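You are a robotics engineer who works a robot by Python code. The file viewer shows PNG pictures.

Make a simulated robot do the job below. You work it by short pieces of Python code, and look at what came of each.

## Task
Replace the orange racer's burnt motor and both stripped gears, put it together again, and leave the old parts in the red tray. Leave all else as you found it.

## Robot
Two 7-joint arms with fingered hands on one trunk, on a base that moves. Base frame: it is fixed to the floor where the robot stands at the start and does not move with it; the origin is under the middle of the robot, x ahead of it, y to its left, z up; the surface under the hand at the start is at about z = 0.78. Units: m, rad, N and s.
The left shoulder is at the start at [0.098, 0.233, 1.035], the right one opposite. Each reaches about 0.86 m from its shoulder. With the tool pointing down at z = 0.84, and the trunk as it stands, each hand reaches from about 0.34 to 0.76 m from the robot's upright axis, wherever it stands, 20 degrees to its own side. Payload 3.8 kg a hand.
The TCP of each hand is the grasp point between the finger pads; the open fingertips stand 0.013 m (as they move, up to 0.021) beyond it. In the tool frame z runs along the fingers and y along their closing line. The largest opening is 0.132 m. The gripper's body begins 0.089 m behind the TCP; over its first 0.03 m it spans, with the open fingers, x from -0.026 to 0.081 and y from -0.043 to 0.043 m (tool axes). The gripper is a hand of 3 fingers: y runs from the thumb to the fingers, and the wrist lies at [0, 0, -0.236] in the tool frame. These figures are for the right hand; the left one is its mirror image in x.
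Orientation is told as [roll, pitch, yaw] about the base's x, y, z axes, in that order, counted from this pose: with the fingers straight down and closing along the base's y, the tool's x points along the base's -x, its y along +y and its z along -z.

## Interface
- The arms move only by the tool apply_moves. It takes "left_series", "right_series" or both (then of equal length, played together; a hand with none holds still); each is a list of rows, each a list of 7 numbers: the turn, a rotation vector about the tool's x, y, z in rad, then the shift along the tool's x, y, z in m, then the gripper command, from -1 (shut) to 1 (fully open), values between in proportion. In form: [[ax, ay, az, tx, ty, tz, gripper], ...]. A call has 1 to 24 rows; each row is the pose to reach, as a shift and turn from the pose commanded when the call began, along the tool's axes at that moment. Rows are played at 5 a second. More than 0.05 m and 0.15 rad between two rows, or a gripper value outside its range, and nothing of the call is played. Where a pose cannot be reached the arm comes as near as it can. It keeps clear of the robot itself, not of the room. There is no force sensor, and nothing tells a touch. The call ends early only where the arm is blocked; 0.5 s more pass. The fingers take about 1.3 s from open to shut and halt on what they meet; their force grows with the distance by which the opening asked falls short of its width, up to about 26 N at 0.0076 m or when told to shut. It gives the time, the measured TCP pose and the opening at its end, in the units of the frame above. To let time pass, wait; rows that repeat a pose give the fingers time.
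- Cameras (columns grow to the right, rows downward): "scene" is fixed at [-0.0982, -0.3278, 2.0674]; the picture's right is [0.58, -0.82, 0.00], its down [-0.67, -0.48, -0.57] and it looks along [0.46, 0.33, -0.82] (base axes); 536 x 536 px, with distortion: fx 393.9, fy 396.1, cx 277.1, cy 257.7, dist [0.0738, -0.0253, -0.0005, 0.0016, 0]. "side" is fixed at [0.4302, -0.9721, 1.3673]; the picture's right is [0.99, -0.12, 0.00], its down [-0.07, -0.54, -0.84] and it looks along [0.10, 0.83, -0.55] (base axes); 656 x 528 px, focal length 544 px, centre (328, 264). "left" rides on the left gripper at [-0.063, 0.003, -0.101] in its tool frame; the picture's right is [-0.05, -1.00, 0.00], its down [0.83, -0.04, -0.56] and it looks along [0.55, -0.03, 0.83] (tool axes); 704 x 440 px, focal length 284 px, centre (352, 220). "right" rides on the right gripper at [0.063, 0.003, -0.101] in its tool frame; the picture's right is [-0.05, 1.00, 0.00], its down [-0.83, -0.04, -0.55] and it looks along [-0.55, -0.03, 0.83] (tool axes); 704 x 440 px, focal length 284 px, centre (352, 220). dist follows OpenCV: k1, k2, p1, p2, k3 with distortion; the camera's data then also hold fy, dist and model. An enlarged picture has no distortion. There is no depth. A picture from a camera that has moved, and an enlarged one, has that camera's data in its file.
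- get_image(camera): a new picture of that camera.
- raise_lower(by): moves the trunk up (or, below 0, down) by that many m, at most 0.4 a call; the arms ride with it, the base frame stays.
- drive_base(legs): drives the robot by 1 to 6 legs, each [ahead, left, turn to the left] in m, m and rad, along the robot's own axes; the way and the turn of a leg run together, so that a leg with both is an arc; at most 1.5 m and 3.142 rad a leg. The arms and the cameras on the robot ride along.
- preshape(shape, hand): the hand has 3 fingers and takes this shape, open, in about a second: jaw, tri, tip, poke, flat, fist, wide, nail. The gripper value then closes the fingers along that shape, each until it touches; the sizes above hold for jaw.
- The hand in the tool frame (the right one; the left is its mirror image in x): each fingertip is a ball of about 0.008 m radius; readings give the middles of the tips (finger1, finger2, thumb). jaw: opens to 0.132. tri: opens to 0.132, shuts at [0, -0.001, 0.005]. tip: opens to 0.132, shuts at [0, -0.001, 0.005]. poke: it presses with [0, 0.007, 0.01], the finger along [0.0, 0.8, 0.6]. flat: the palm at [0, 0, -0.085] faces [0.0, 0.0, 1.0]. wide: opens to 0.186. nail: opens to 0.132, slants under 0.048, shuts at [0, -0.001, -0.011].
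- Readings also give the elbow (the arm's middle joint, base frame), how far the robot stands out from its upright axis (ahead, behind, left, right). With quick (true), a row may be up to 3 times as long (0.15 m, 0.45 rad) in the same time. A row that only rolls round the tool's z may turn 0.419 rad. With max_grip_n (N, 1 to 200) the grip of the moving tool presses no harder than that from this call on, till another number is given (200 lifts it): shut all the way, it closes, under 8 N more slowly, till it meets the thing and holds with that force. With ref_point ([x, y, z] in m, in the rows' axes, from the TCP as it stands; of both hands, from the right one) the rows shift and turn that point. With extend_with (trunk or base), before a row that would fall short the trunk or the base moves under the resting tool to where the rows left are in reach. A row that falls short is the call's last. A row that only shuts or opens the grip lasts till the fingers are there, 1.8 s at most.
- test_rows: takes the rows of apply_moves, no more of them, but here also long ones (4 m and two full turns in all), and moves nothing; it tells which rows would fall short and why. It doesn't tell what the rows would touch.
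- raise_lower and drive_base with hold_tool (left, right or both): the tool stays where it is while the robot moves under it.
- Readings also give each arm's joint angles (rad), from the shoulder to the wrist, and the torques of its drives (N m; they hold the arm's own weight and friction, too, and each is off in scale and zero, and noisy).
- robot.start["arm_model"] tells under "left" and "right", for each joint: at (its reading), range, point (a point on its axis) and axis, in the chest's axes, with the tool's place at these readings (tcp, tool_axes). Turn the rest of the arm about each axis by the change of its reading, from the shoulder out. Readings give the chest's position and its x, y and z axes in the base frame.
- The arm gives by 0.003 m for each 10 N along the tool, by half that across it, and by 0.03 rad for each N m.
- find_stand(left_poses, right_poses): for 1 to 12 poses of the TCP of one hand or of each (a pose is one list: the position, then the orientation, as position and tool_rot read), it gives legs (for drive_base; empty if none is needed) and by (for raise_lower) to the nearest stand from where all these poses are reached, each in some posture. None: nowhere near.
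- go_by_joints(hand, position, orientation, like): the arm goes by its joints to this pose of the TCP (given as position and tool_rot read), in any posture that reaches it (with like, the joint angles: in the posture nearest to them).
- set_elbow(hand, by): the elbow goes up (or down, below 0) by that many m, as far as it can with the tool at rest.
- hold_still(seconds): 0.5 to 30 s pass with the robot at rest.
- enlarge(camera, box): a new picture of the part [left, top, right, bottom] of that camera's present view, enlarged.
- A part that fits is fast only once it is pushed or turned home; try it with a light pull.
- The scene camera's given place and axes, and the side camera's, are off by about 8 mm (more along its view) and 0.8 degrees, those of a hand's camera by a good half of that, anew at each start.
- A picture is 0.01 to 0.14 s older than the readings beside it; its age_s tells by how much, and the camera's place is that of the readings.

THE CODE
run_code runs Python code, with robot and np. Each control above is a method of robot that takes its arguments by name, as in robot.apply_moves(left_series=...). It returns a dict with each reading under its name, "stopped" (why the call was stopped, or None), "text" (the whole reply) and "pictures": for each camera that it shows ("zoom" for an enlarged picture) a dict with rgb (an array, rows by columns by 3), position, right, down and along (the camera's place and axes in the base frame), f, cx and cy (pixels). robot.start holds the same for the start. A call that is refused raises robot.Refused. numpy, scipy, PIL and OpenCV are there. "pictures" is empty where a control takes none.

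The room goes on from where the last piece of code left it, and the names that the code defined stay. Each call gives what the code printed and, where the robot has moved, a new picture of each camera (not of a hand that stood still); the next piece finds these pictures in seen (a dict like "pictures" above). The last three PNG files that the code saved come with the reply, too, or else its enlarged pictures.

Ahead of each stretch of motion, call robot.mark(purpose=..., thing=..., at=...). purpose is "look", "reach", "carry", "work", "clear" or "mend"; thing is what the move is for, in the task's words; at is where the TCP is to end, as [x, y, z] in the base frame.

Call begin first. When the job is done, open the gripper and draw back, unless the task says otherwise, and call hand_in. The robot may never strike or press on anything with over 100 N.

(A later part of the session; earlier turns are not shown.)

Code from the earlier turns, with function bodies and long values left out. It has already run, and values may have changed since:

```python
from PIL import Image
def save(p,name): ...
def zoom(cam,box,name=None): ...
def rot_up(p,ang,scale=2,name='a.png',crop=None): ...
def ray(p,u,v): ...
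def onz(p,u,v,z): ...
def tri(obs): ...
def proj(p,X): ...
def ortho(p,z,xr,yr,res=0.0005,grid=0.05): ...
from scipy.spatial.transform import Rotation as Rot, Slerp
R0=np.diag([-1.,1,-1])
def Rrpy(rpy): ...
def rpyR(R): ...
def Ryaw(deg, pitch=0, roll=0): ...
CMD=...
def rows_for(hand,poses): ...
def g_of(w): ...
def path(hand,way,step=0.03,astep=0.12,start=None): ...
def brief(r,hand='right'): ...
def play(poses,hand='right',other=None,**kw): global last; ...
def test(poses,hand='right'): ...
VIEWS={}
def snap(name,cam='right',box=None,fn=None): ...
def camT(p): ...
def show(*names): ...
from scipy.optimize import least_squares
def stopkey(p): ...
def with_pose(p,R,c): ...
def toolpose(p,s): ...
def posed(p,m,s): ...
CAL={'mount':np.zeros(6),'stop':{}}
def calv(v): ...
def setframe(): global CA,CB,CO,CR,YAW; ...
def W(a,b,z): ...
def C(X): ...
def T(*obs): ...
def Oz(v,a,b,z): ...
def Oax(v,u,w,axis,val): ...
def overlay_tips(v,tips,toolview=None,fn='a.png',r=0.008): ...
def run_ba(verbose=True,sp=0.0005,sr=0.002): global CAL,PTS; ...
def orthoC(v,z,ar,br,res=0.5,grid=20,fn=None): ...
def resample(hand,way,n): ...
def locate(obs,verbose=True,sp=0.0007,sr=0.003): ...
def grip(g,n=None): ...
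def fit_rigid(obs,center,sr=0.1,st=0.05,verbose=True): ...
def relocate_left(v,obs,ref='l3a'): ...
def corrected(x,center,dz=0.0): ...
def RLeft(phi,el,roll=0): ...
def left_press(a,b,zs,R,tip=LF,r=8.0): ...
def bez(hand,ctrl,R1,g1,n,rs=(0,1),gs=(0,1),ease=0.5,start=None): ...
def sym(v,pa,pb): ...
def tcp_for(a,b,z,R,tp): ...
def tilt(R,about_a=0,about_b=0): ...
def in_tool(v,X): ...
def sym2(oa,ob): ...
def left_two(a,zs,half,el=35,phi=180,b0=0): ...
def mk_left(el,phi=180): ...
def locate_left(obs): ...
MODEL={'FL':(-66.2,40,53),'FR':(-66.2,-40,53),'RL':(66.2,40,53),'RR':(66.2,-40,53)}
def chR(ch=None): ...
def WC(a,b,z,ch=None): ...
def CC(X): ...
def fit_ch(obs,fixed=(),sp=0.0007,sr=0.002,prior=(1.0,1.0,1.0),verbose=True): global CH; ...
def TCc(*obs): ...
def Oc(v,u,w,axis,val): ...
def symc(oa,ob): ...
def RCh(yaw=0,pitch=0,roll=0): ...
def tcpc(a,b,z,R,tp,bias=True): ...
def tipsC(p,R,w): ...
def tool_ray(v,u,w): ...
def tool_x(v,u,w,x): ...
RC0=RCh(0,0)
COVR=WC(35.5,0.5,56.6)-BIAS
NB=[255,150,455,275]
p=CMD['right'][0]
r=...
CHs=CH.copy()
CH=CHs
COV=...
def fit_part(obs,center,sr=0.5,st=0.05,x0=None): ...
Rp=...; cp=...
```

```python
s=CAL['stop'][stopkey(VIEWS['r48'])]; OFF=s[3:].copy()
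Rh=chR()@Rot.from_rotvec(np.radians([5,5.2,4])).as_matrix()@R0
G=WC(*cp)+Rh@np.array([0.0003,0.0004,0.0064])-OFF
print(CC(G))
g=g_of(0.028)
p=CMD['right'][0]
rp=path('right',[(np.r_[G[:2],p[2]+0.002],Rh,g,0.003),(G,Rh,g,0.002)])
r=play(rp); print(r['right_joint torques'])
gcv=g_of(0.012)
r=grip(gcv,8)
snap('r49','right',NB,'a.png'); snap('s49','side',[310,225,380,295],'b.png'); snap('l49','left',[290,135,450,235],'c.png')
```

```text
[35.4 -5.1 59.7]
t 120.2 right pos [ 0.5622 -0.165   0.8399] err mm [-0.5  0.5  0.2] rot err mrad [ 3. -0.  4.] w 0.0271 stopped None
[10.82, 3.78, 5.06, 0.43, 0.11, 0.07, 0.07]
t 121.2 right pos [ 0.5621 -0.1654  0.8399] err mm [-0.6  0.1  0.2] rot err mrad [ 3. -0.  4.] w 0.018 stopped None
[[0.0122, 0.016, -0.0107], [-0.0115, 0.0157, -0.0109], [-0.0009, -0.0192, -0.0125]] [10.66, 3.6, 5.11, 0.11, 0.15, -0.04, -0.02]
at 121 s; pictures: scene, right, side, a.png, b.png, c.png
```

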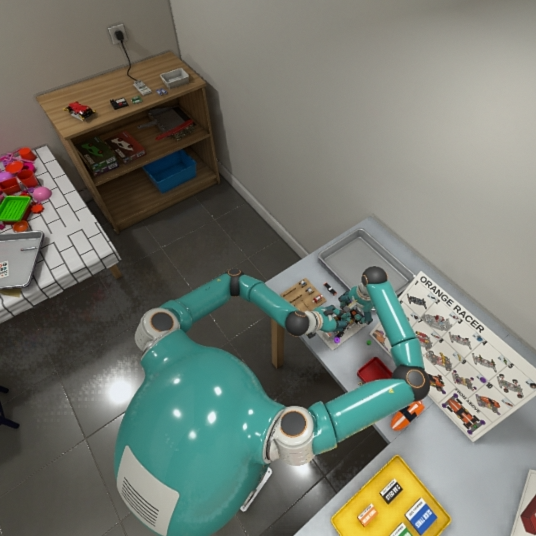

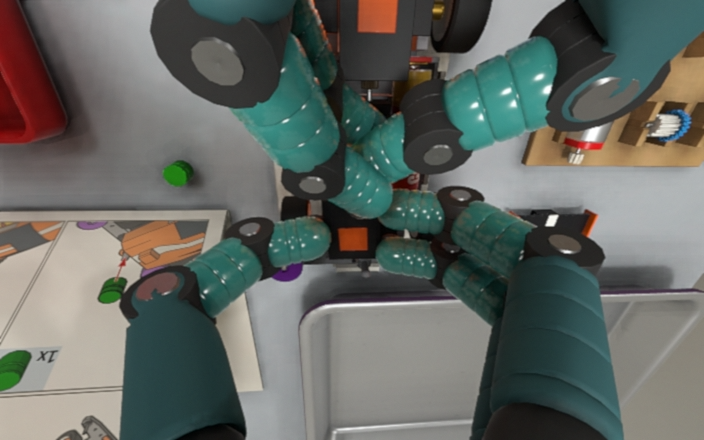

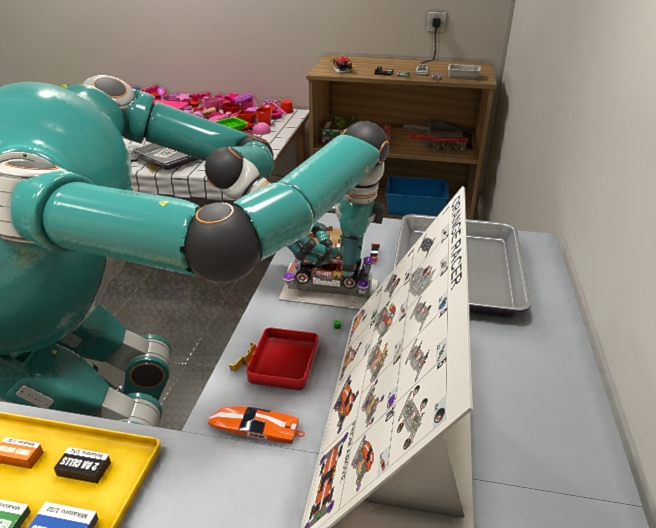

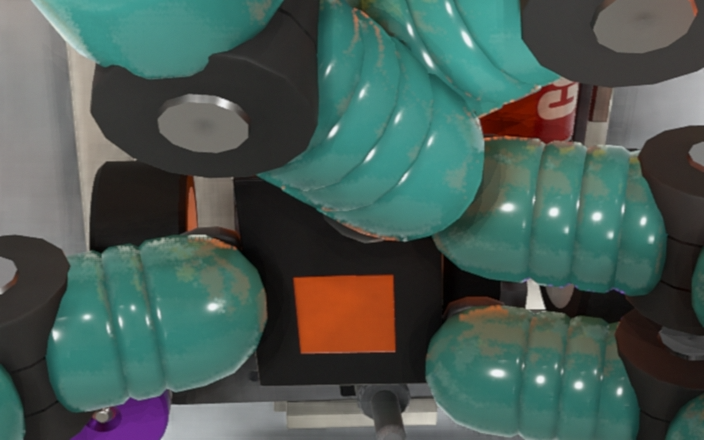

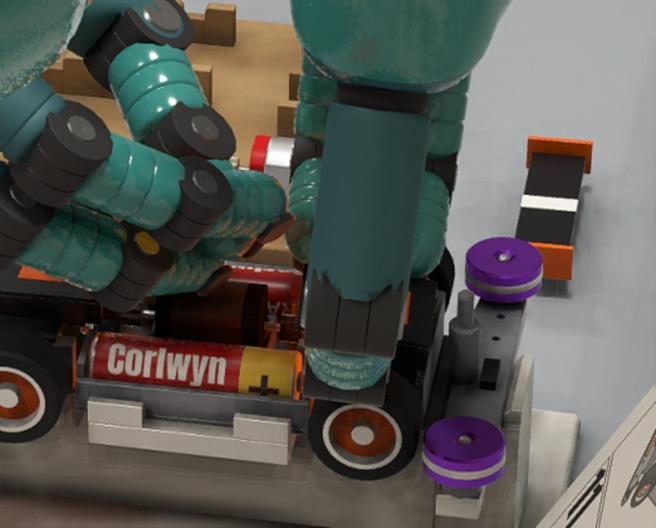

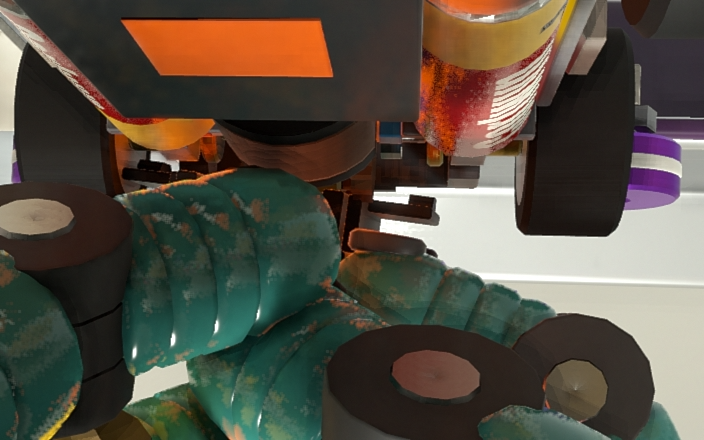

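```python
robot.mark(purpose='carry',thing='rear gear cover',at=W(-12,-105,12).tolist())
rp=path('right',[(G+CR@np.array([0.001,0,0.008]),Rh,gcv,0.002),(G+CR@np.array([0.012,0,0.024]),RCh(0,0),gcv,0.005)])
r=play(rp); print(r['right_fingertips'])
snap('r50','right',NB,'a.png'); snap('s50','side',[310,225,380,295],'b.png'); snap('l50','left',[290,135,470,275],'c.png')
```

```text
t 123.6 right pos [ 0.5737 -0.1692  0.8634] err mm [-0.4 -0.1 -0.3] rot err mrad [ 1. -2. -2.] w 0.0169 stopped None
[[0.0128, 0.015, -0.0107], [-0.0115, 0.0157, -0.0109], [0.0, -0.018, -0.0119]]
at 124 s; pictures: scene, right, side, a.png, b.png, c.png
```

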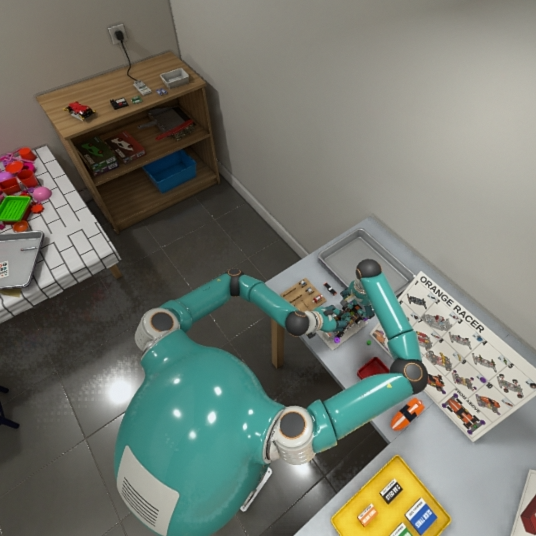

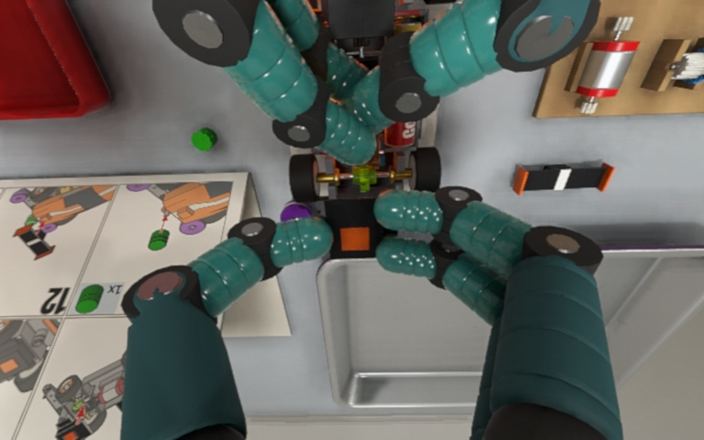

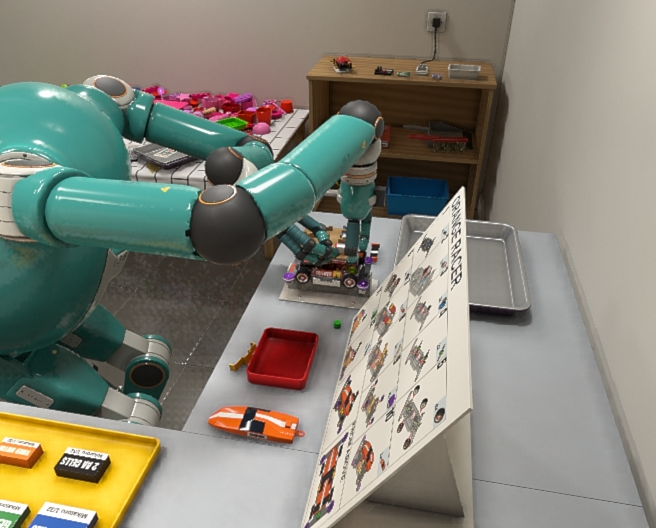

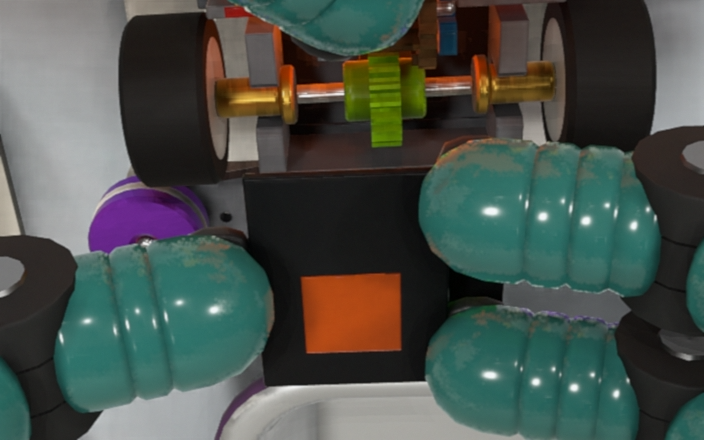

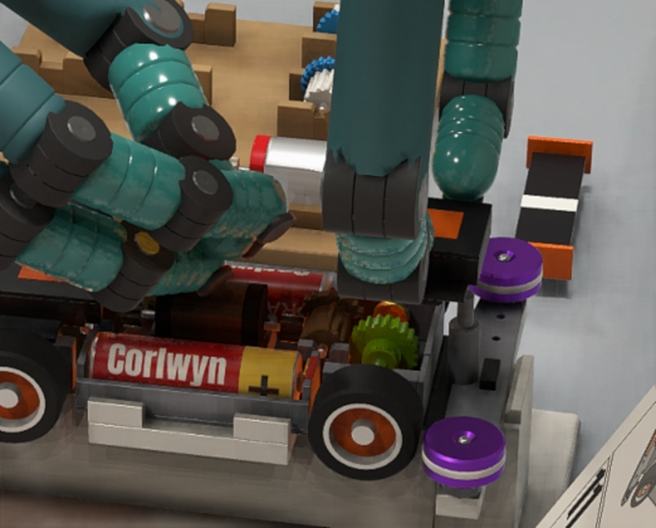

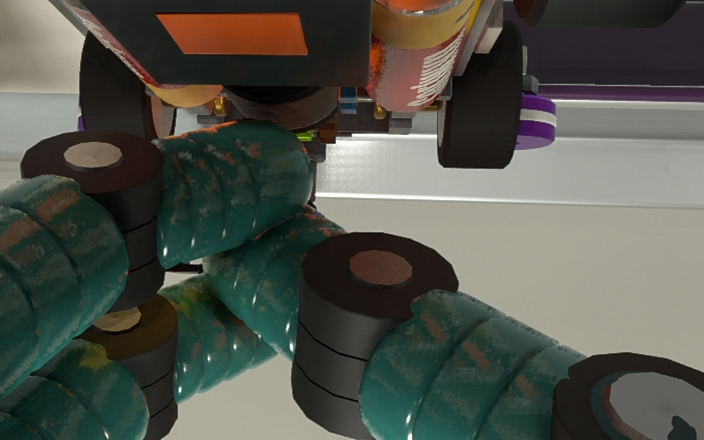

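```python
R90=Ryaw(YAW+90); COV1=(-40,-122)
p=CMD['right'][0]
rp=bez('right',[W(50,-40,110),W(30,-125,110),W(-40,-122,70),W(*COV1,9)],R90,gcv,17,rs=(0.22,0.9),ease=0.5)
print([C(q[0]).tolist() for q in rp]); test(rp)
r=play(rp); print(r['right_fingertips'])
snap('r51','right',NB,'a.png'); snap('s51','side',[270,290,350,354],'b.png')
```

```text
[[47.2, -10.7, 87.6], [46.9, -19.0, 91.7], [45.6, -29.3, 95.3], [43.1, -41.1, 98.1], [39.2, -54.0, 99.6], [33.5, -67.2, 99.6], [26.1, -80.2, 97.7], [17.0, -92.1, 93.6], [6.9, -102.2, 87.4], [-3.6, -110.0, 79.2], [-13.7, -115.5, 69.3], [-22.6, -119.0, 58.5], [-29.8, -120.9, 47.1], [-34.9, -121.7, 35.9], [-38.1, -122.0, 25.4], [-39.6, -122.0, 16.3], [-40.0, -122.0, 9.0]]
every row is in reach
right fingertips at the last pose, as now bent (base frame): [[0.438, -0.262, 0.801], [0.444, -0.239, 0.801], [0.473, -0.26, 0.802]]
t 127.5 right pos [ 0.4558 -0.2549  0.7888] err mm [-0.2  0.1 -0.2] rot err mrad [-3. -6. -1.] w 0.0161 stopped None
[[0.0124, 0.0145, -0.0095], [-0.0119, 0.0162, -0.0097], [0.0, -0.018, -0.0119]]
at 127 s; pictures: scene, right, side, a.png, b.png
```

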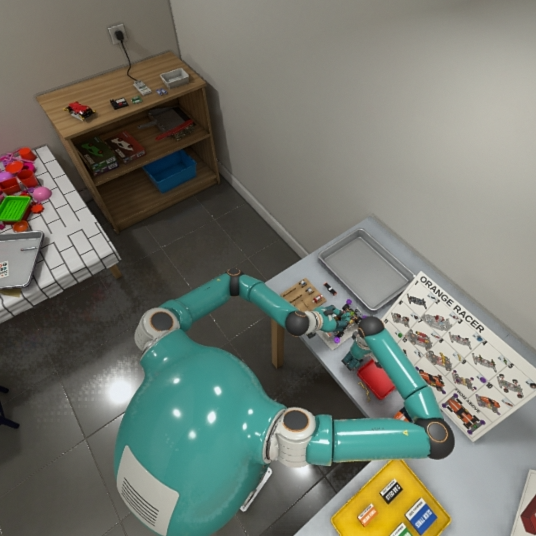

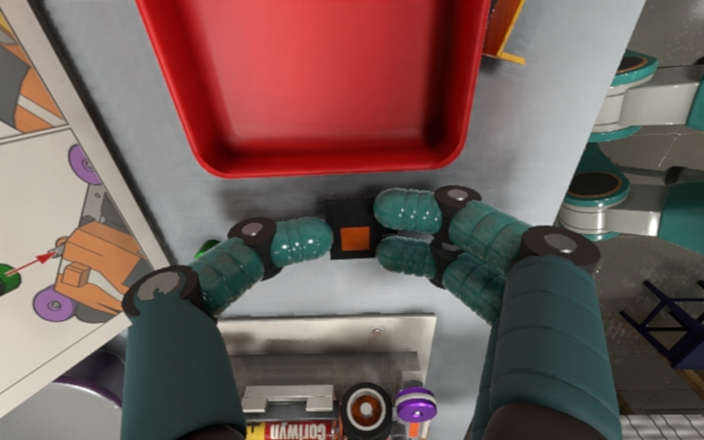

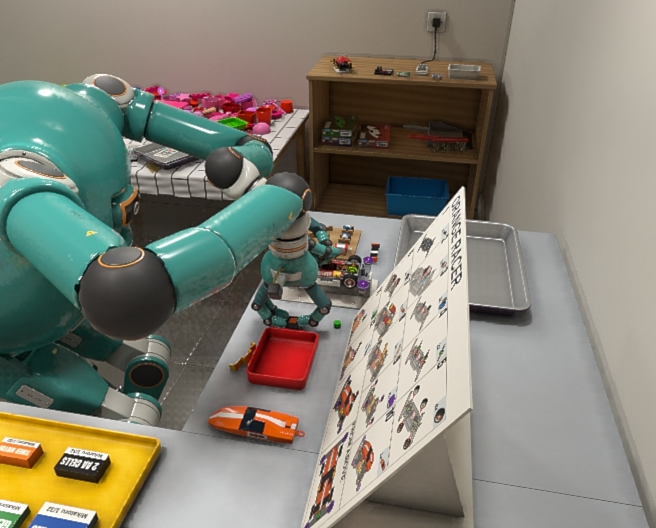

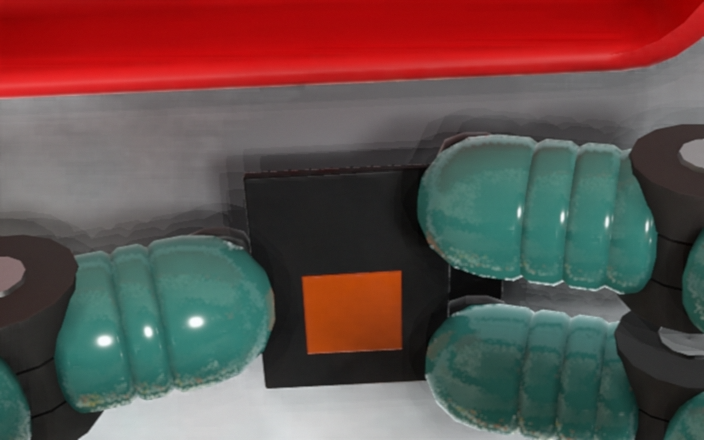

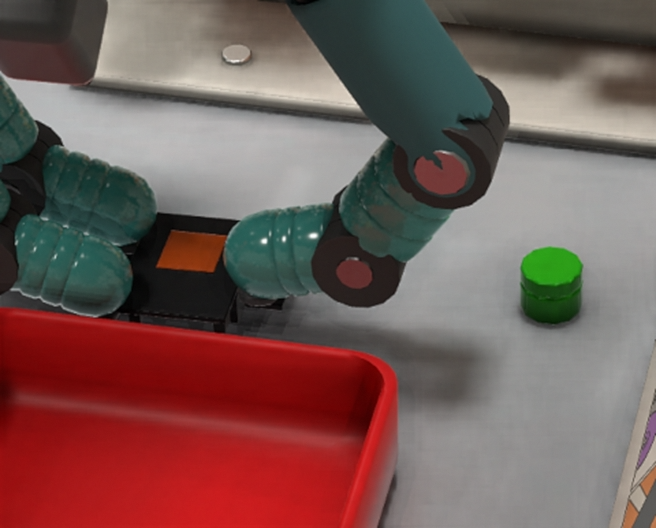

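```python
print('cap top',T(('r28t',347,197),('s51',551,265),('c43',491,407)),Oax('s51',551,306,1,-102))
COV1_PUT=W(*COV1,4.3)
r=play(path('right',[(COV1_PUT,R90,gcv,0.0016)])); print(r['right_joint torques'])
snap('r52','right',NB,'a.png')
robot.mark(purpose='clear',thing='rear gear cover',at=W(*COV1,30).tolist())
r=play([(COV1_PUT,R90,g_of(w)) for w in (0.021,0.028,0.030)])
snap('r53','right',NB,'b.png'); snap('s53','side',[310,235,380,295],'c.png')
```

```text
cap top (array([  32.1, -102. ,   11. ]), [0.2, 0.3, 0.5]) [  32.4 -102.     0.4]
t 128.3 right pos [ 0.4549 -0.255   0.7863] err mm [-1.1  0.   2. ] rot err mrad [-2. -7. -3.] w 0.0157 stopped None
[7.09, 4.47, 4.39, -0.22, 0.02, -0.31, 0.06]
t 129.8 right pos [ 0.4554 -0.2545  0.7834] err mm [-0.6  0.5 -0.9] rot err mrad [-3. -6. -3.] w 0.0285 stopped None
at 130 s; pictures: scene, right, side, a.png, b.png, c.png
```

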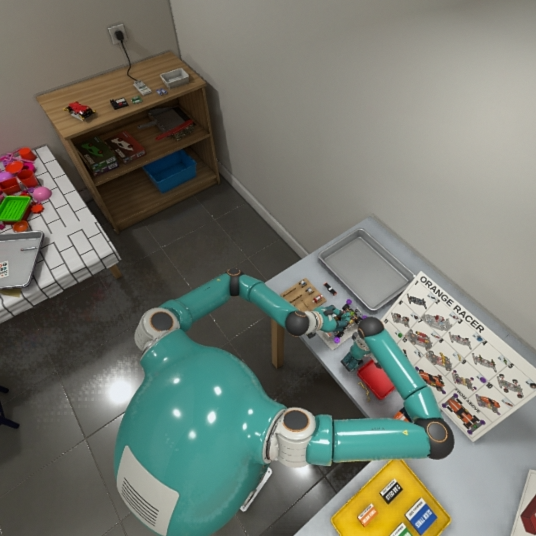

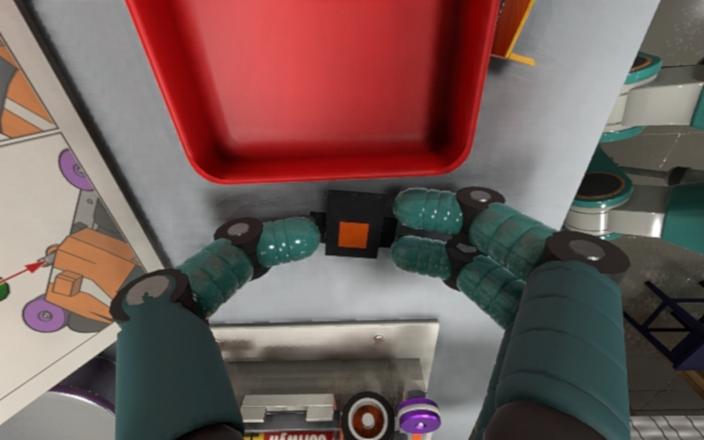

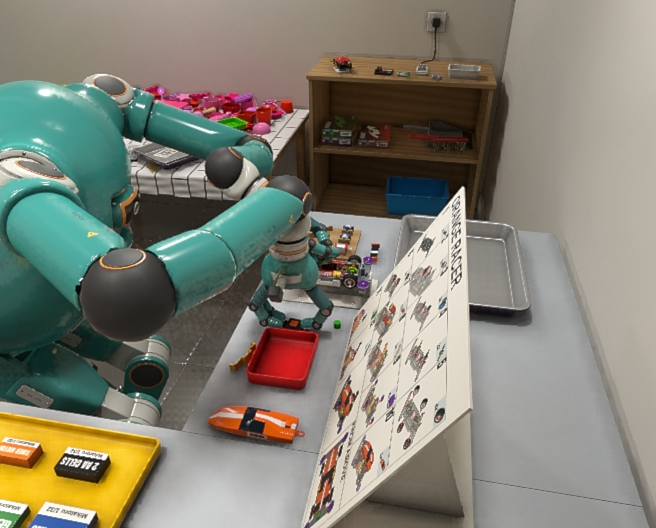

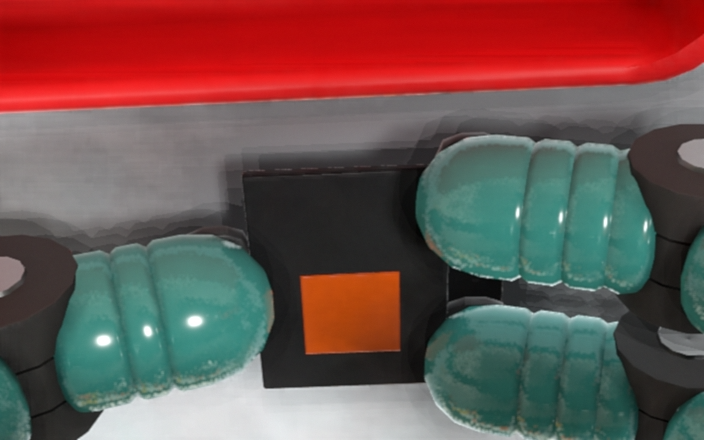

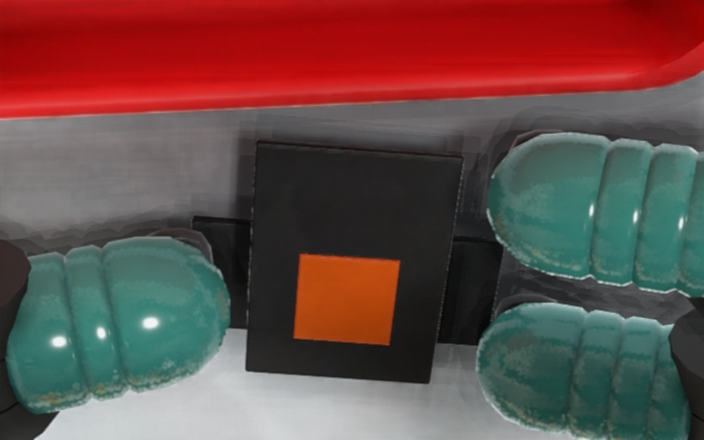

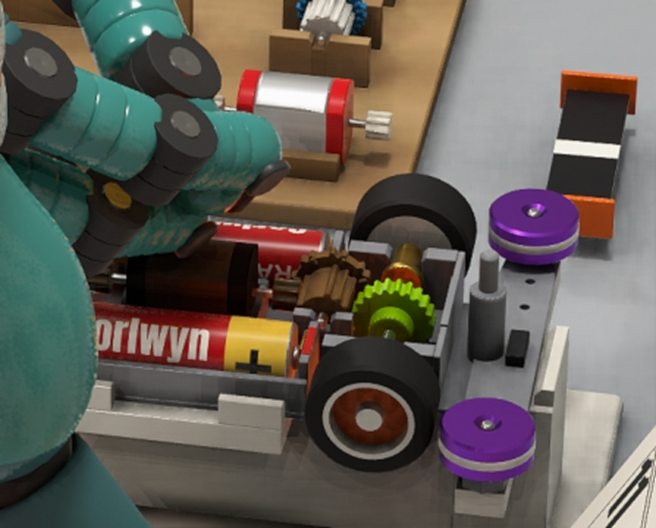

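```python
a=orthoC('left0b',20,(-100,35),(100,245),0.2,10); b=orthoC('r1b',20,(-100,35),(100,245),0.2,10); c=orthoC('s7a',20,(-100,35),(100,245),0.2,10)
for im,f in zip((a,b,c),'abc'): Image.fromarray(im).save(f+'.png')
```

```text
at 130 s; pictures: a.png, b.png, c.png
```

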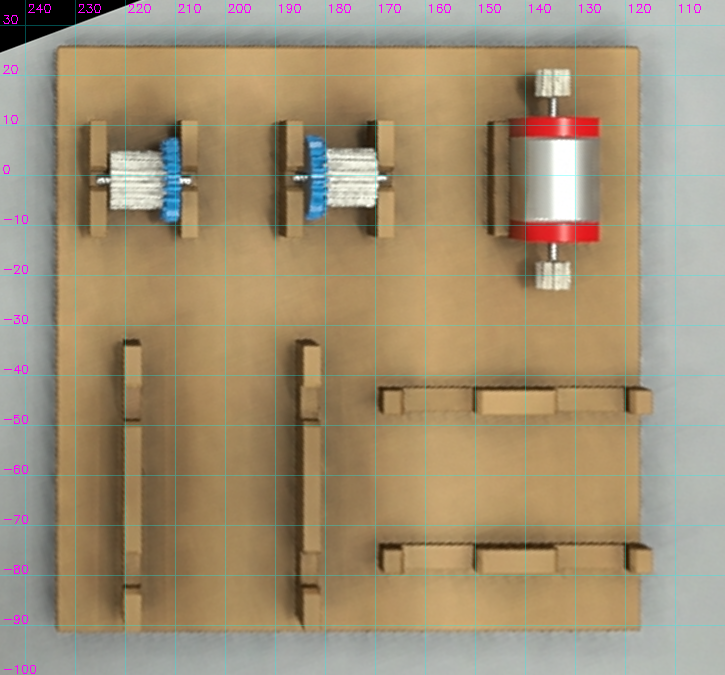

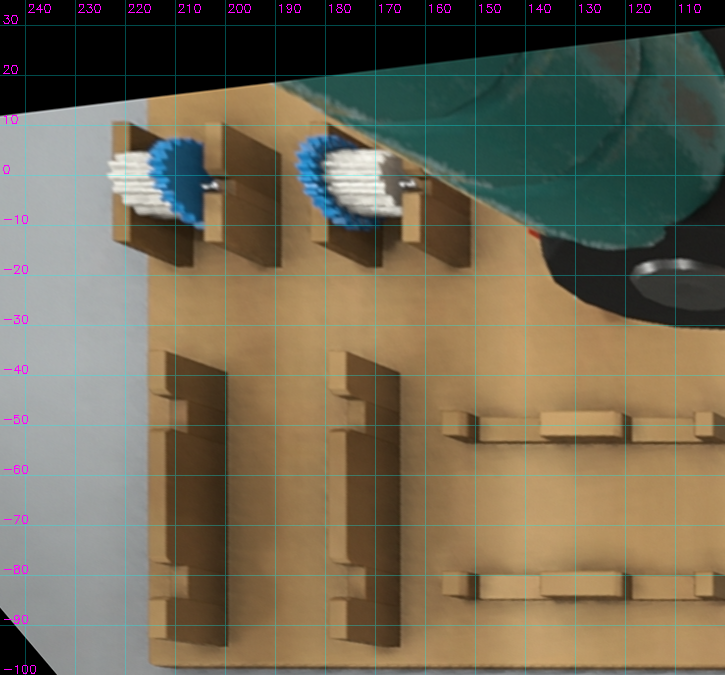

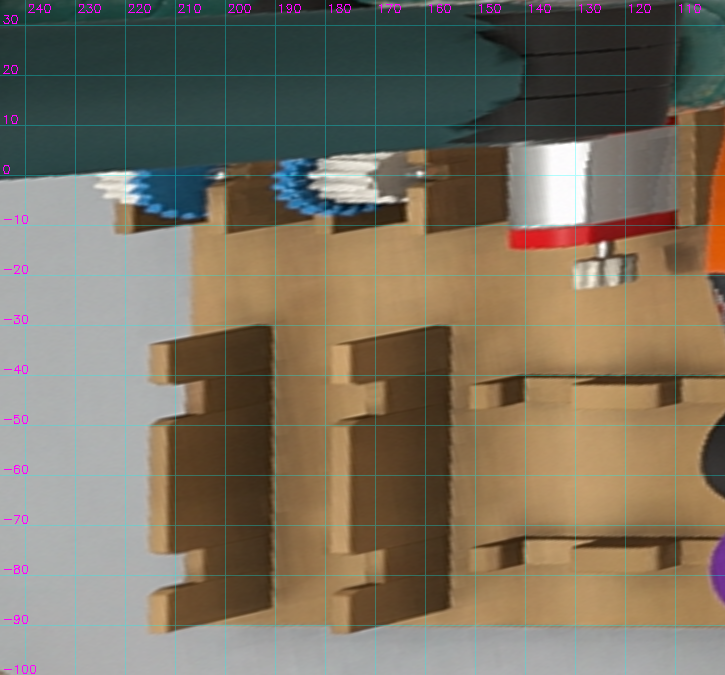

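```python
import inspect
from PIL import Image
snap('r54full','right',None,'a.png')
snap('s54','side',[250,205,410,335],'b.png')
snap('c54','scene',[270,255,400,385],'c.png')
print(C(CMD['right'][0]),C(CMD['left'][0]))
print(VIEWS['r54full'].keys())
```

```text
[ -40.  -122.     4.3] [ 0.1  0.1 71.6]
dict_keys(['position', 'right', 'down', 'along', 'f', 'cx', 'cy', 'age_s', 'rgb', 'cam', 'cmd'])
at 130 s; pictures: a.png, b.png, c.png
```

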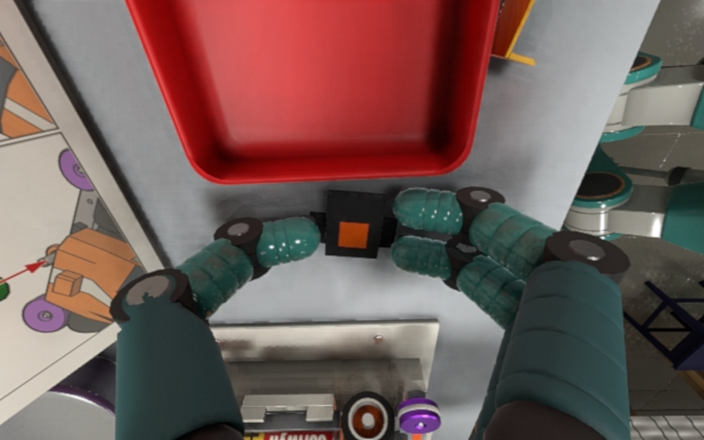

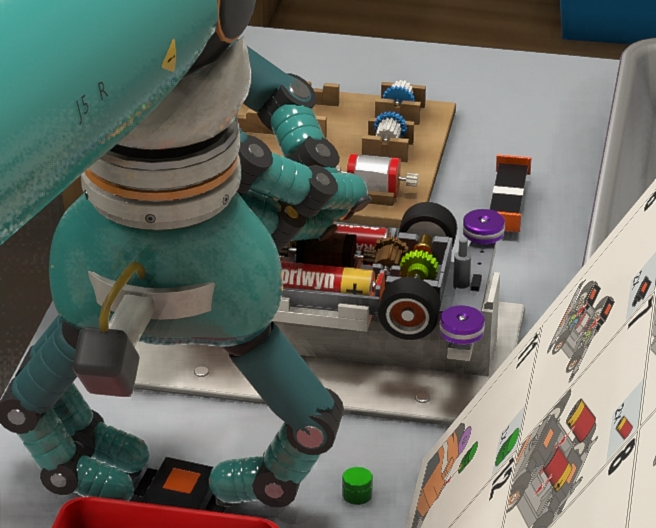

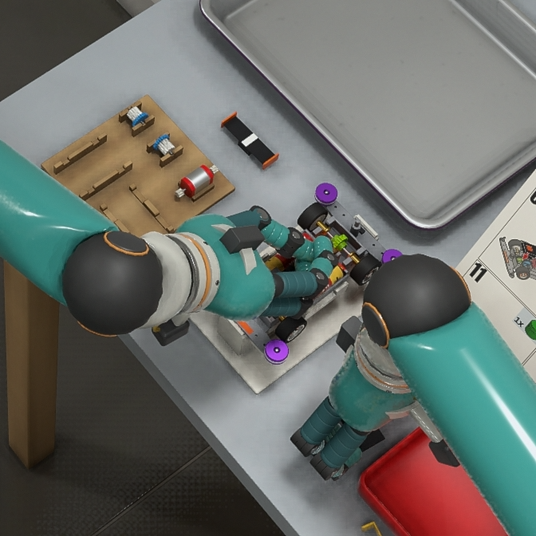

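```python
RAXR=RCh(7.6,15)
AX_TP=np.array([-6.1,-0.5,5.0])
print(np.round(RAXR,3))
def tips_c(R,p,w,z=5.0):
    pts={'f1':[12.2,8+w/2,z],'f2':[-12.2,8+w/2,z],'th':[0,-9-w/2,z-1]}
    return {k:np.round(CC(p+R@np.array(v)/1000),1) for k,v in pts.items()}
pseat=tcpc(42,0,49.7,RAXR,AX_TP)
print(C(pseat),tips_c(RAXR,pseat,75))
phov=pseat-RAXR[:,2]*0.028
poses=bez('right',[W(-40,-122,75),W(25,-120,135),W(58,-15,135),phov],RAXR,g_of(0.092),18,rs=(0.12,0.8),gs=(0.35,0.9))
for p,R,g in poses: print(np.round(C(p),1),round(g,2))
print(test(poses,'right'))
```

```text
[[-0.955  0.165 -0.248]
 [ 0.151  0.986  0.075]
 [ 0.257  0.034 -0.966]]
[36.8  0.2 55.6] {'f1': array([18.6, 43.2, 55.5]), 'f2': array([42. , 46.4, 49.2]), 'th': array([ 42.3, -46.4,  50.2])}
[ -39.7 -122.    12.1] -0.55
[ -38.6 -121.9   21.8] -0.55
[ -36.2 -121.4   33. ] -0.55
[ -32.2 -120.4   45.3] -0.55
[ -26.7 -118.5   58.3] -0.55
[ -19.5 -115.1   71.2] -0.55
[ -10.9 -110.    83.7] -0.48
[  -1.4 -102.7   94.9] -0.38
[  8.6 -93.1 104.3] -0.29
[ 18.3 -81.6 111.3] -0.19
[ 27.2 -68.5 115.7] -0.1
[ 34.8 -54.5 117.1] -0.0
[ 40.7 -40.6 115.7] 0.09
[ 44.6 -27.5 111.7] 0.19
[ 46.6 -16.4 105.4] 0.28
[46.8 -7.9 97.7] 0.37
[45.7 -2.5 89.7] 0.39
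[44.1  0.3 82.7] 0.39
every row is in reach
right fingertips at the last pose, as now bent (base frame): [[0.567, -0.14, 0.877], [0.59, -0.144, 0.872], [0.572, -0.188, 0.874]]
None
at 130 s; pictures: scene, side
```

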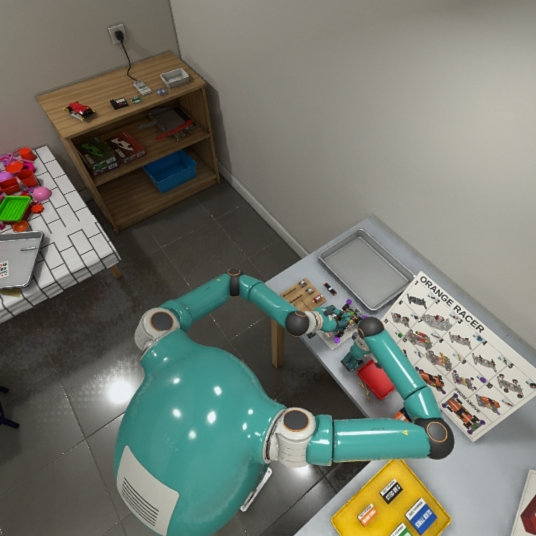

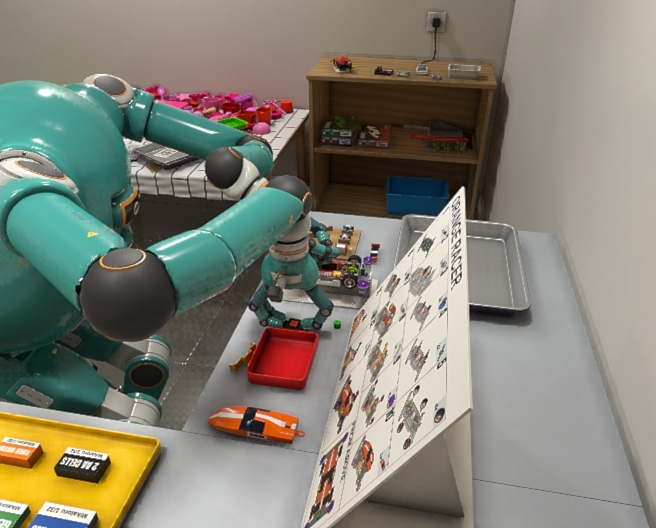

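```python
def hand_pts(p,R,w,shape='jaw',left=False):
    """rough spheres (world mm-in-car-frame, radius) of a hand"""
    out=[]
    if shape=='nail' and w<48:
        chain=lambda s:[(s*(8+w/2),-11,9),(s*(32+w/2),-17,10),(s*(55+w/2*0.6),-50,12),(s*35,-92,13)]
    else:
        chain=lambda s:[(s*(8+w/2),5,9),(s*(24+w/2),-16,10),(s*(45+w/2*0.55),-45,12),(s*35,-92,13)]
    for x,s in ((12.2,1),(-12.2,1),(0,-1)):
        c=chain(s)
        for i in range(3):
            for t in np.linspace(0,1,5):
                y,z,r=np.array(c[i])*(1-t)+np.array(c[i+1])*t
                out.append(([x,y,z],r))
    for y in (-20,0,20):
        for z in (-112,-135): out.append(([0,y,z],28))
    sx=-1 if left else 1
    out.append(([sx*63,3,-101],17)); out.append(([sx*45,3,-115],12))
    for z in range(-160,-260,-25): out.append(([0,0,z],42))
    P=np.array([C(p+R@np.array(v)/1000) for v,r in out]); rr=np.array([r for v,r in out])
    return P,rr
def w_of(g): return (g+1)/2*132
def clear_lr(pr,pl,shape_r='jaw',shape_l='jaw'):
    A,ra=hand_pts(pr[0],pr[1],w_of(pr[2]),shape_r); B,rb=hand_pts(pl[0],pl[1],w_of(pl[2]),shape_l,True)
    D=np.linalg.norm(A[:,None]-B[None],axis=2)-ra[:,None]-rb[None]
    i,j=np.unravel_index(D.argmin(),D.shape)
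    return round(D.min(),1),np.round(A[i]),np.round(B[j])
Lact=[CMD['left'][0]+np.array([0,0,0.011]),CMD['left'][1],-1]
poses=bez('right',[W(-40,-122,90),W(50,-140,140),W(72,-12,140),phov],RAXR,g_of(0.092),18,rs=(0.12,0.8),gs=(0.35,0.9))
for q in poses: print(np.round(C(q[0]),1),round(q[2],2),clear_lr(q,Lact,'nail'))
print(clear_lr([pseat,RAXR,g_of(0.075)],Lact))
```

```text
[ -39.7 -122.1   12.7] -0.55 (np.float64(42.0), array([ -40., -122.,  125.]), array([-35., -40., 119.]))
[ -38.3 -122.2   23.3] -0.55 (np.float64(43.5), array([ -38., -122.,  135.]), array([-35., -40., 119.]))
[ -35.5 -122.5   35.4] -0.55 (np.float64(45.6), array([ -34., -121.,  147.]), array([-35., -40., 119.]))
[ -30.8 -122.5   48.7] -0.55 (np.float64(42.1), array([ -67., -100.,  131.]), array([-44., -37., 126.]))
[ -23.9 -121.9   62.6] -0.55 (np.float64(33.0), array([-78., -88., 114.]), array([-58., -35., 106.]))
[ -15.  -120.    76.4] -0.55 (np.float64(22.7), array([-64., -79., 129.]), array([-44., -37., 126.]))
[  -4.3 -116.3   89.5] -0.48 (np.float64(11.8), array([-45., -71., 134.]), array([-44., -37., 126.]))
[   7.6 -110.1  101.2] -0.38 (np.float64(5.0), array([-25., -64., 128.]), array([-35., -40., 119.]))
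[  19.8 -100.8  110.9] -0.29 (np.float64(8.7), array([ -8., -52., 130.]), array([-29., -36., 115.]))
[ 31.3 -88.5 117.7] -0.19 (np.float64(16.1), array([ -6., -55., 139.]), array([-35., -40., 119.]))
[ 40.9 -74.  121.5] -0.1 (np.float64(16.8), array([  9., -44., 127.]), array([-16., -27., 106.]))
[ 48.1 -58.2 122. ] -0.0 (np.float64(15.1), array([ 20., -26., 122.]), array([ -4., -20.,  99.]))
[ 52.5 -42.5 119.5] 0.09 (np.float64(16.8), array([ 27.,  -4., 120.]), array([10., -9., 90.]))
[ 54.2 -28.1 114.3] 0.19 (np.float64(24.1), array([ 33.,  16., 114.]), array([10., -9., 90.]))
[ 53.5 -16.  107. ] 0.28 (np.float64(25.8), array([ 34.,  32., 107.]), array([-2., 17., 86.]))
[51.  -7.3 98.5] 0.37 (np.float64(25.2), array([31., 44., 99.]), array([-6., 21., 89.]))
[47.5 -2.1 90. ] 0.39 (np.float64(24.6), array([27., 50., 90.]), array([-9., 26., 92.]))
[44.1  0.3 82.7] 0.39 (np.float64(24.2), array([24., 52., 83.]), array([-9., 26., 92.]))
(np.float64(26.0), array([18., 48., 61.]), array([-2., 17., 86.]))
at 130 s; pictures: none, as the robot has not moved
```

```python
poses=bez('right',[W(-40,-125,100),W(62,-170,145),W(74,-14,145),phov],RAXR,g_of(0.092),18,rs=(0.14,0.82),gs=(0.45,0.92))
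cl=[clear_lr(q,Lact,'nail')[0] for q in poses]
print(cl); print([tuple(np.round(C(q[0]))) for q in poses[:10]])
assert min(cl)>12
robot.mark(purpose='reach',thing='rear axle of the orange racer',at=[float(x) for x in pseat])
r=play(poses,'right',max_grip_n=24)
brief(r)
print(r['text'][:1500])
snap('r55','right',[200,100,520,340],'a.png')
snap('s55','side',[290,215,400,305],'b.png')
```

```text
[np.float64(42.4), np.float64(44.8), np.float64(48.9), np.float64(47.9), np.float64(41.3), np.float64(32.4), np.float64(24.8), np.float64(23.0), np.float64(26.1), np.float64(26.6), np.float64(30.6), np.float64(24.3), np.float64(20.4), np.float64(22.5), np.float64(26.5), np.float64(25.0), np.float64(24.6), np.float64(24.2)]
[(np.float64(-40.0), np.float64(-122.0), np.float64(13.0)), (np.float64(-38.0), np.float64(-123.0), np.float64(25.0)), (np.float64(-35.0), np.float64(-125.0), np.float64(38.0)), (np.float64(-30.0), np.float64(-126.0), np.float64(52.0)), (np.float64(-23.0), np.float64(-128.0), np.float64(67.0)), (np.float64(-13.0), np.float64(-128.0), np.float64(81.0)), (np.float64(-1.0), np.float64(-126.0), np.float64(95.0)), (np.float64(13.0), np.float64(-121.0), np.float64(108.0)), (np.float64(27.0), np.float64(-112.0), np.float64(118.0)), (np.float64(39.0), np.float64(-98.0), np.float64(124.0))]
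t 133.8 right pos [ 0.5728 -0.1639  0.8636] err mm [-0.1 -0.3  0.9] rot err mrad [-2.  2.  5.] w 0.0881 stopped None
t 133.8 right pos [ 0.5728 -0.1639  0.8636] err mm [-0.1 -0.3  0.9] rot err mrad [-2.  2.  5.] w 0.0881 stopped None
t: 133.8
left_position: [0.5303, -0.1524, 0.8614]
left_tool_rot: [0.011, 0.959, 2.709]
left_grip_width: 0.0
left_shape: tip
left_fingertips: [[-0.0121, 0.0026, 0.0017], [0.0124, 0.0008, 0.0039], [-0.0004, -0.0009, 0.0024]]
left_joint angles: [1.71, 0.361, -1.033, 1.932, -2.8, 1.609, 2.756]
left_joint torques: [6.26, 3.34, 0.23, -1.66, 1.65, 0.78, 0.04]
left_elbow: [0.3986, 0.2161, 0.9051]
right_position: [0.5728, -0.1639, 0.8636]
right_tool_rot: [0.033, 0.261, -0.152]
right_grip_width: 0.0881
right_shape: nail
right_fingertips: [[0.0121, 0.0533, 0.0061], [-0.012, 0.0531, 0.0049], [-0.0006, -0.0552, 0.004]]
right_joint angles: [2.075, 0.96, -1.292, 1.234, 1.892, -1.78, -0.635]
right_joint torques: [11.6, 3.59, 4.77, -0.01, 0.26, -0.06, 0.06]
right_elbow: [0.3965, -0.3594, 1.0653]
right joints allow a turn about the tool's z of: [4.014, -2.269]
trunk travel left (down, up): [-0.325, 0.157]
robot x, y, heading: [-0.0001, -0.0021, 0.001]
stands out: [0.691, 0.284, 0.306, 0.428]
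chest position: [0.0518, 0.0002, 1.0237]
chest axes: [[0.8572, -0.0001, -0.5149], [0.0, 1.0, -0.0002], [0.5149, 0.0002, 0.8572]]
at 134 s; pictures: scene, right, side, a.png, b.png
```

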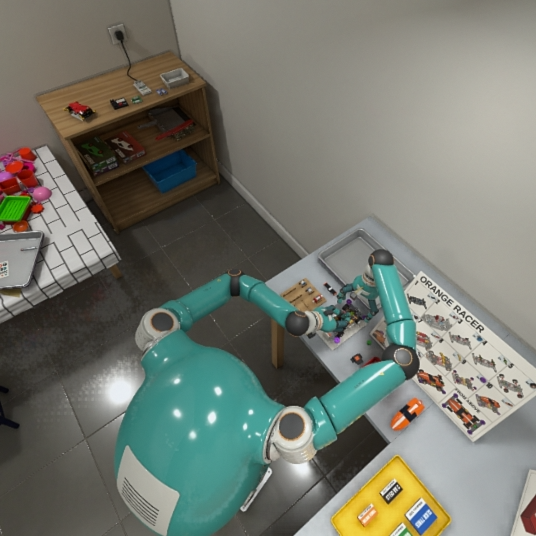

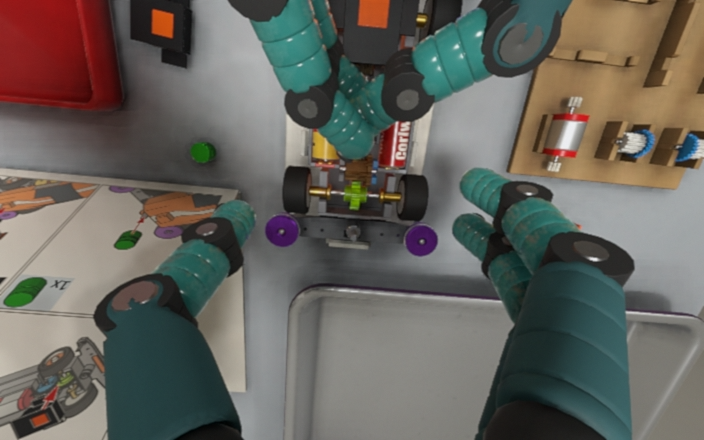

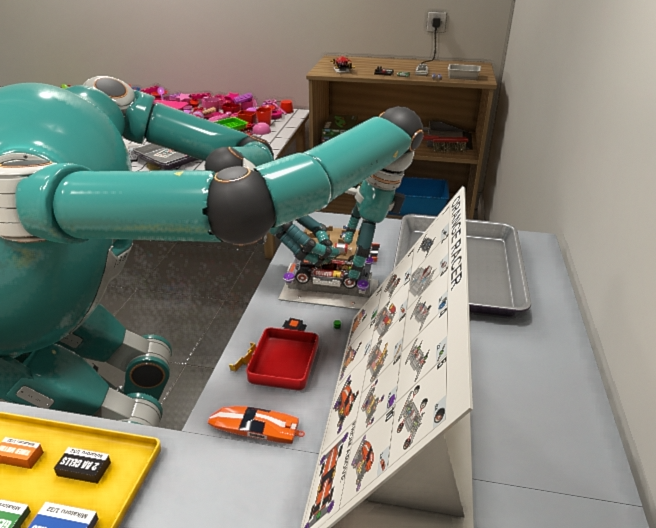

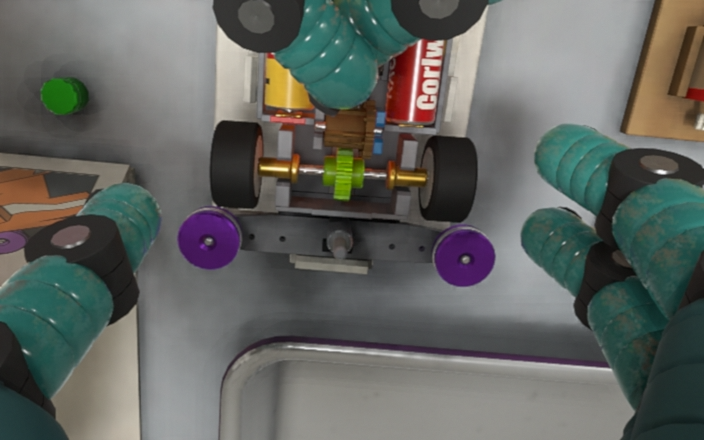

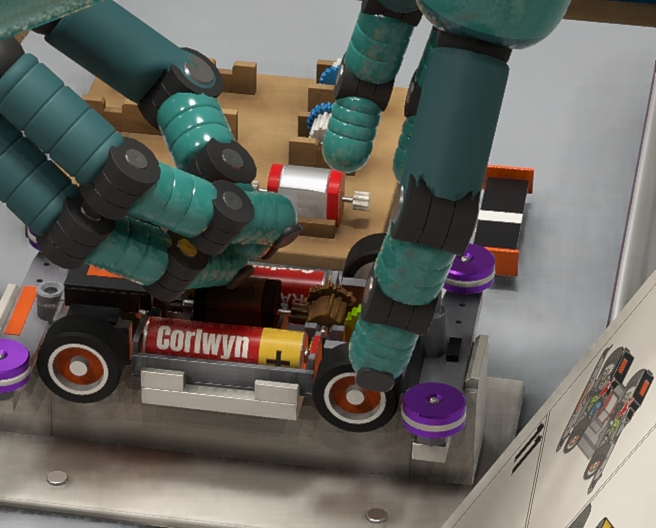

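```python
snap('r55b','right',[275,150,435,255],'a.png')
snap('r55c','right',[315,140,405,215],'b.png')
snap('r55d','right',[520,70,704,190],'c.png')
```

```text
at 134 s; pictures: a.png, b.png, c.png
```

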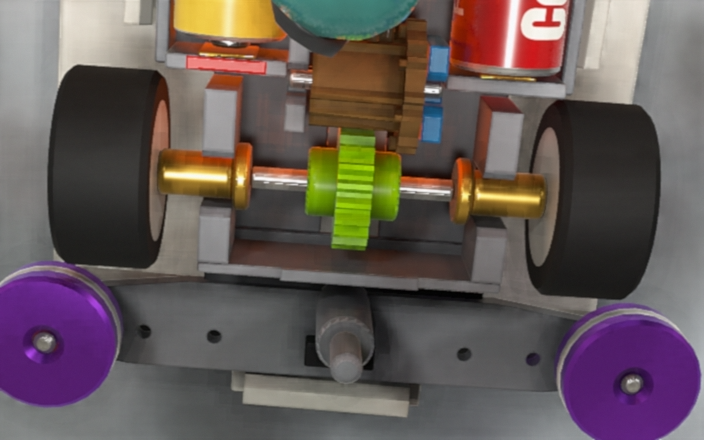

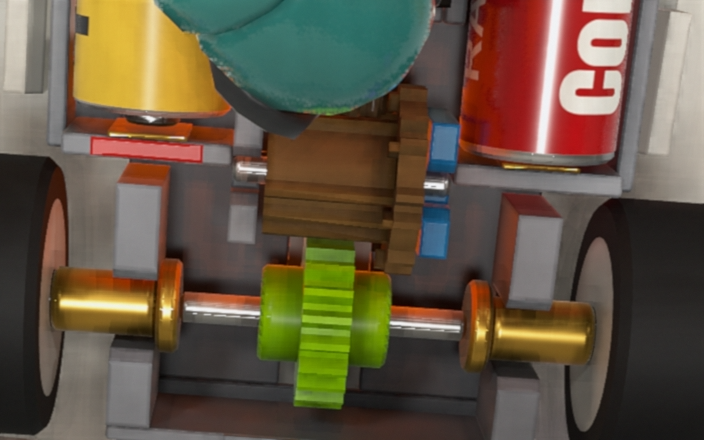

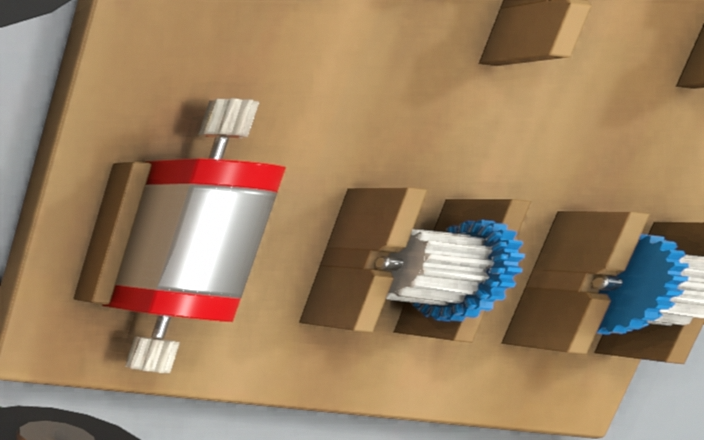

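```python
print(list(MODEL.keys()))
print(MODEL)
res=fit_ch([('r55b','RR',44,341),('r55b','RL',632,384),('r55b',(61,0,66.8),347,371),('r55b',(67,-27,43.3),144,331),('r55b',(67,-18,43.3),214,336),('r55b',(67,18,43.3),464,354),('r55b',(67,27,43.3),533,359)])
print(res,CH)
for nm,u,v,z in [('sleeveR_out',160,171,49.7),('flangeR',243,176,49.7),('gearC',354,186,49.7),('flangeL',463,191,49.7),('sleeveL_out',546,196,49.7),('pinR',292,78,52),('pinL',442,91,52)]:
    print(nm,np.round(Oc('r55b',u,v,2,z),1))
```

```text
['FL', 'FR', 'RL', 'RR', 'cRRr', 'cRRl', 'cRFl', 'cRFr']
{'FL': (-66.2, 40, 53), 'FR': (-66.2, -40, 53), 'RL': (66.2, 40, 53), 'RR': (66.2, -40, 53), 'cRRr': (52, -11.8, 62.7), 'cRRl': (52, 11.8, 62.7), 'cRFl': (20.4, 11.8, 62.7), 'cRFr': (20.4, -11.8, 62.7)}
chassis [-1.13  0.8   0.54] res [-2.  3.  3.  2. -0. -2.  5. -1. -1. -1.  1. -0. -6. -1.]
  right rot mrad [ 0.1 -0.2  0.1] shift [ 0.28 -0.32 -0.48]
None [-1.1309  0.7959  0.5368]
sleeveR_out [ 42.3 -25.6  49.7]
flangeR [ 42.1 -14.8  49.7]
gearC [42.3 -0.3 49.7]
flangeL [41.8 14.  49.7]
sleeveL_out [41.6 24.9 49.7]
pinR [28.6 -9.3 52. ]
pinL [28.6  9.5 52. ]
at 134 s; pictures: none, as the robot has not moved
```

```python
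RAXR=RCh(7.6,15)
AX_TP=np.array([-6.1,-0.5,4.5])
pseat=tcpc(42,-0.3,49.7,RAXR,AX_TP)
print(tips_c(RAXR,pseat,75,4.8))
p0=CMD['right'][0]
poses=[(p0+(pseat-p0)*t,RAXR,g_of(w)) for t,w in ((0.3,0.091),(0.62,0.089),(0.88,0.087),(1,0.085))]
r=play(poses,'right',max_grip_n=24); brief(r)
print(r['right_fingertips'])
snap('r56','right',[200,100,520,340],'a.png')
snap('s56','side',[310,235,390,300],'b.png')
def tipsC(r,hand='right'):
    from scipy.spatial.transform import Rotation as Ro
    p=np.array(r[hand+'_position']); R=Ro.from_euler('xyz',r[hand+'_tool_rot']).as_matrix()@np.diag([-1,1,-1])
    return [np.round(CC(p+R@np.array(t)),1) for t in r[hand+'_fingertips']]
print(tipsC(r))
```

```text
{'f1': array([18.5, 42.9, 55.2]), 'f2': array([41.9, 46.1, 48.9]), 'th': array([ 42.2, -46.7,  49.9])}
t 135.1 right pos [ 0.5641 -0.1605  0.8365] err mm [-1.3  0.5  1.4] rot err mrad [-2.  2.  7.] w 0.0831 stopped None
t 135.1 right pos [ 0.5641 -0.1605  0.8365] err mm [-1.3  0.5  1.4] rot err mrad [-2.  2.  7.] w 0.0831 stopped None
[[0.012, 0.0492, 0.0065], [-0.0123, 0.049, 0.0049], [-0.0003, -0.0502, 0.0037]]
[array([16.1, 46.6, 54.9]), array([39.8, 49.7, 50.2]), array([ 42. , -50.2,  51.2])]
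at 135 s; pictures: scene, right, side, a.png, b.png
```

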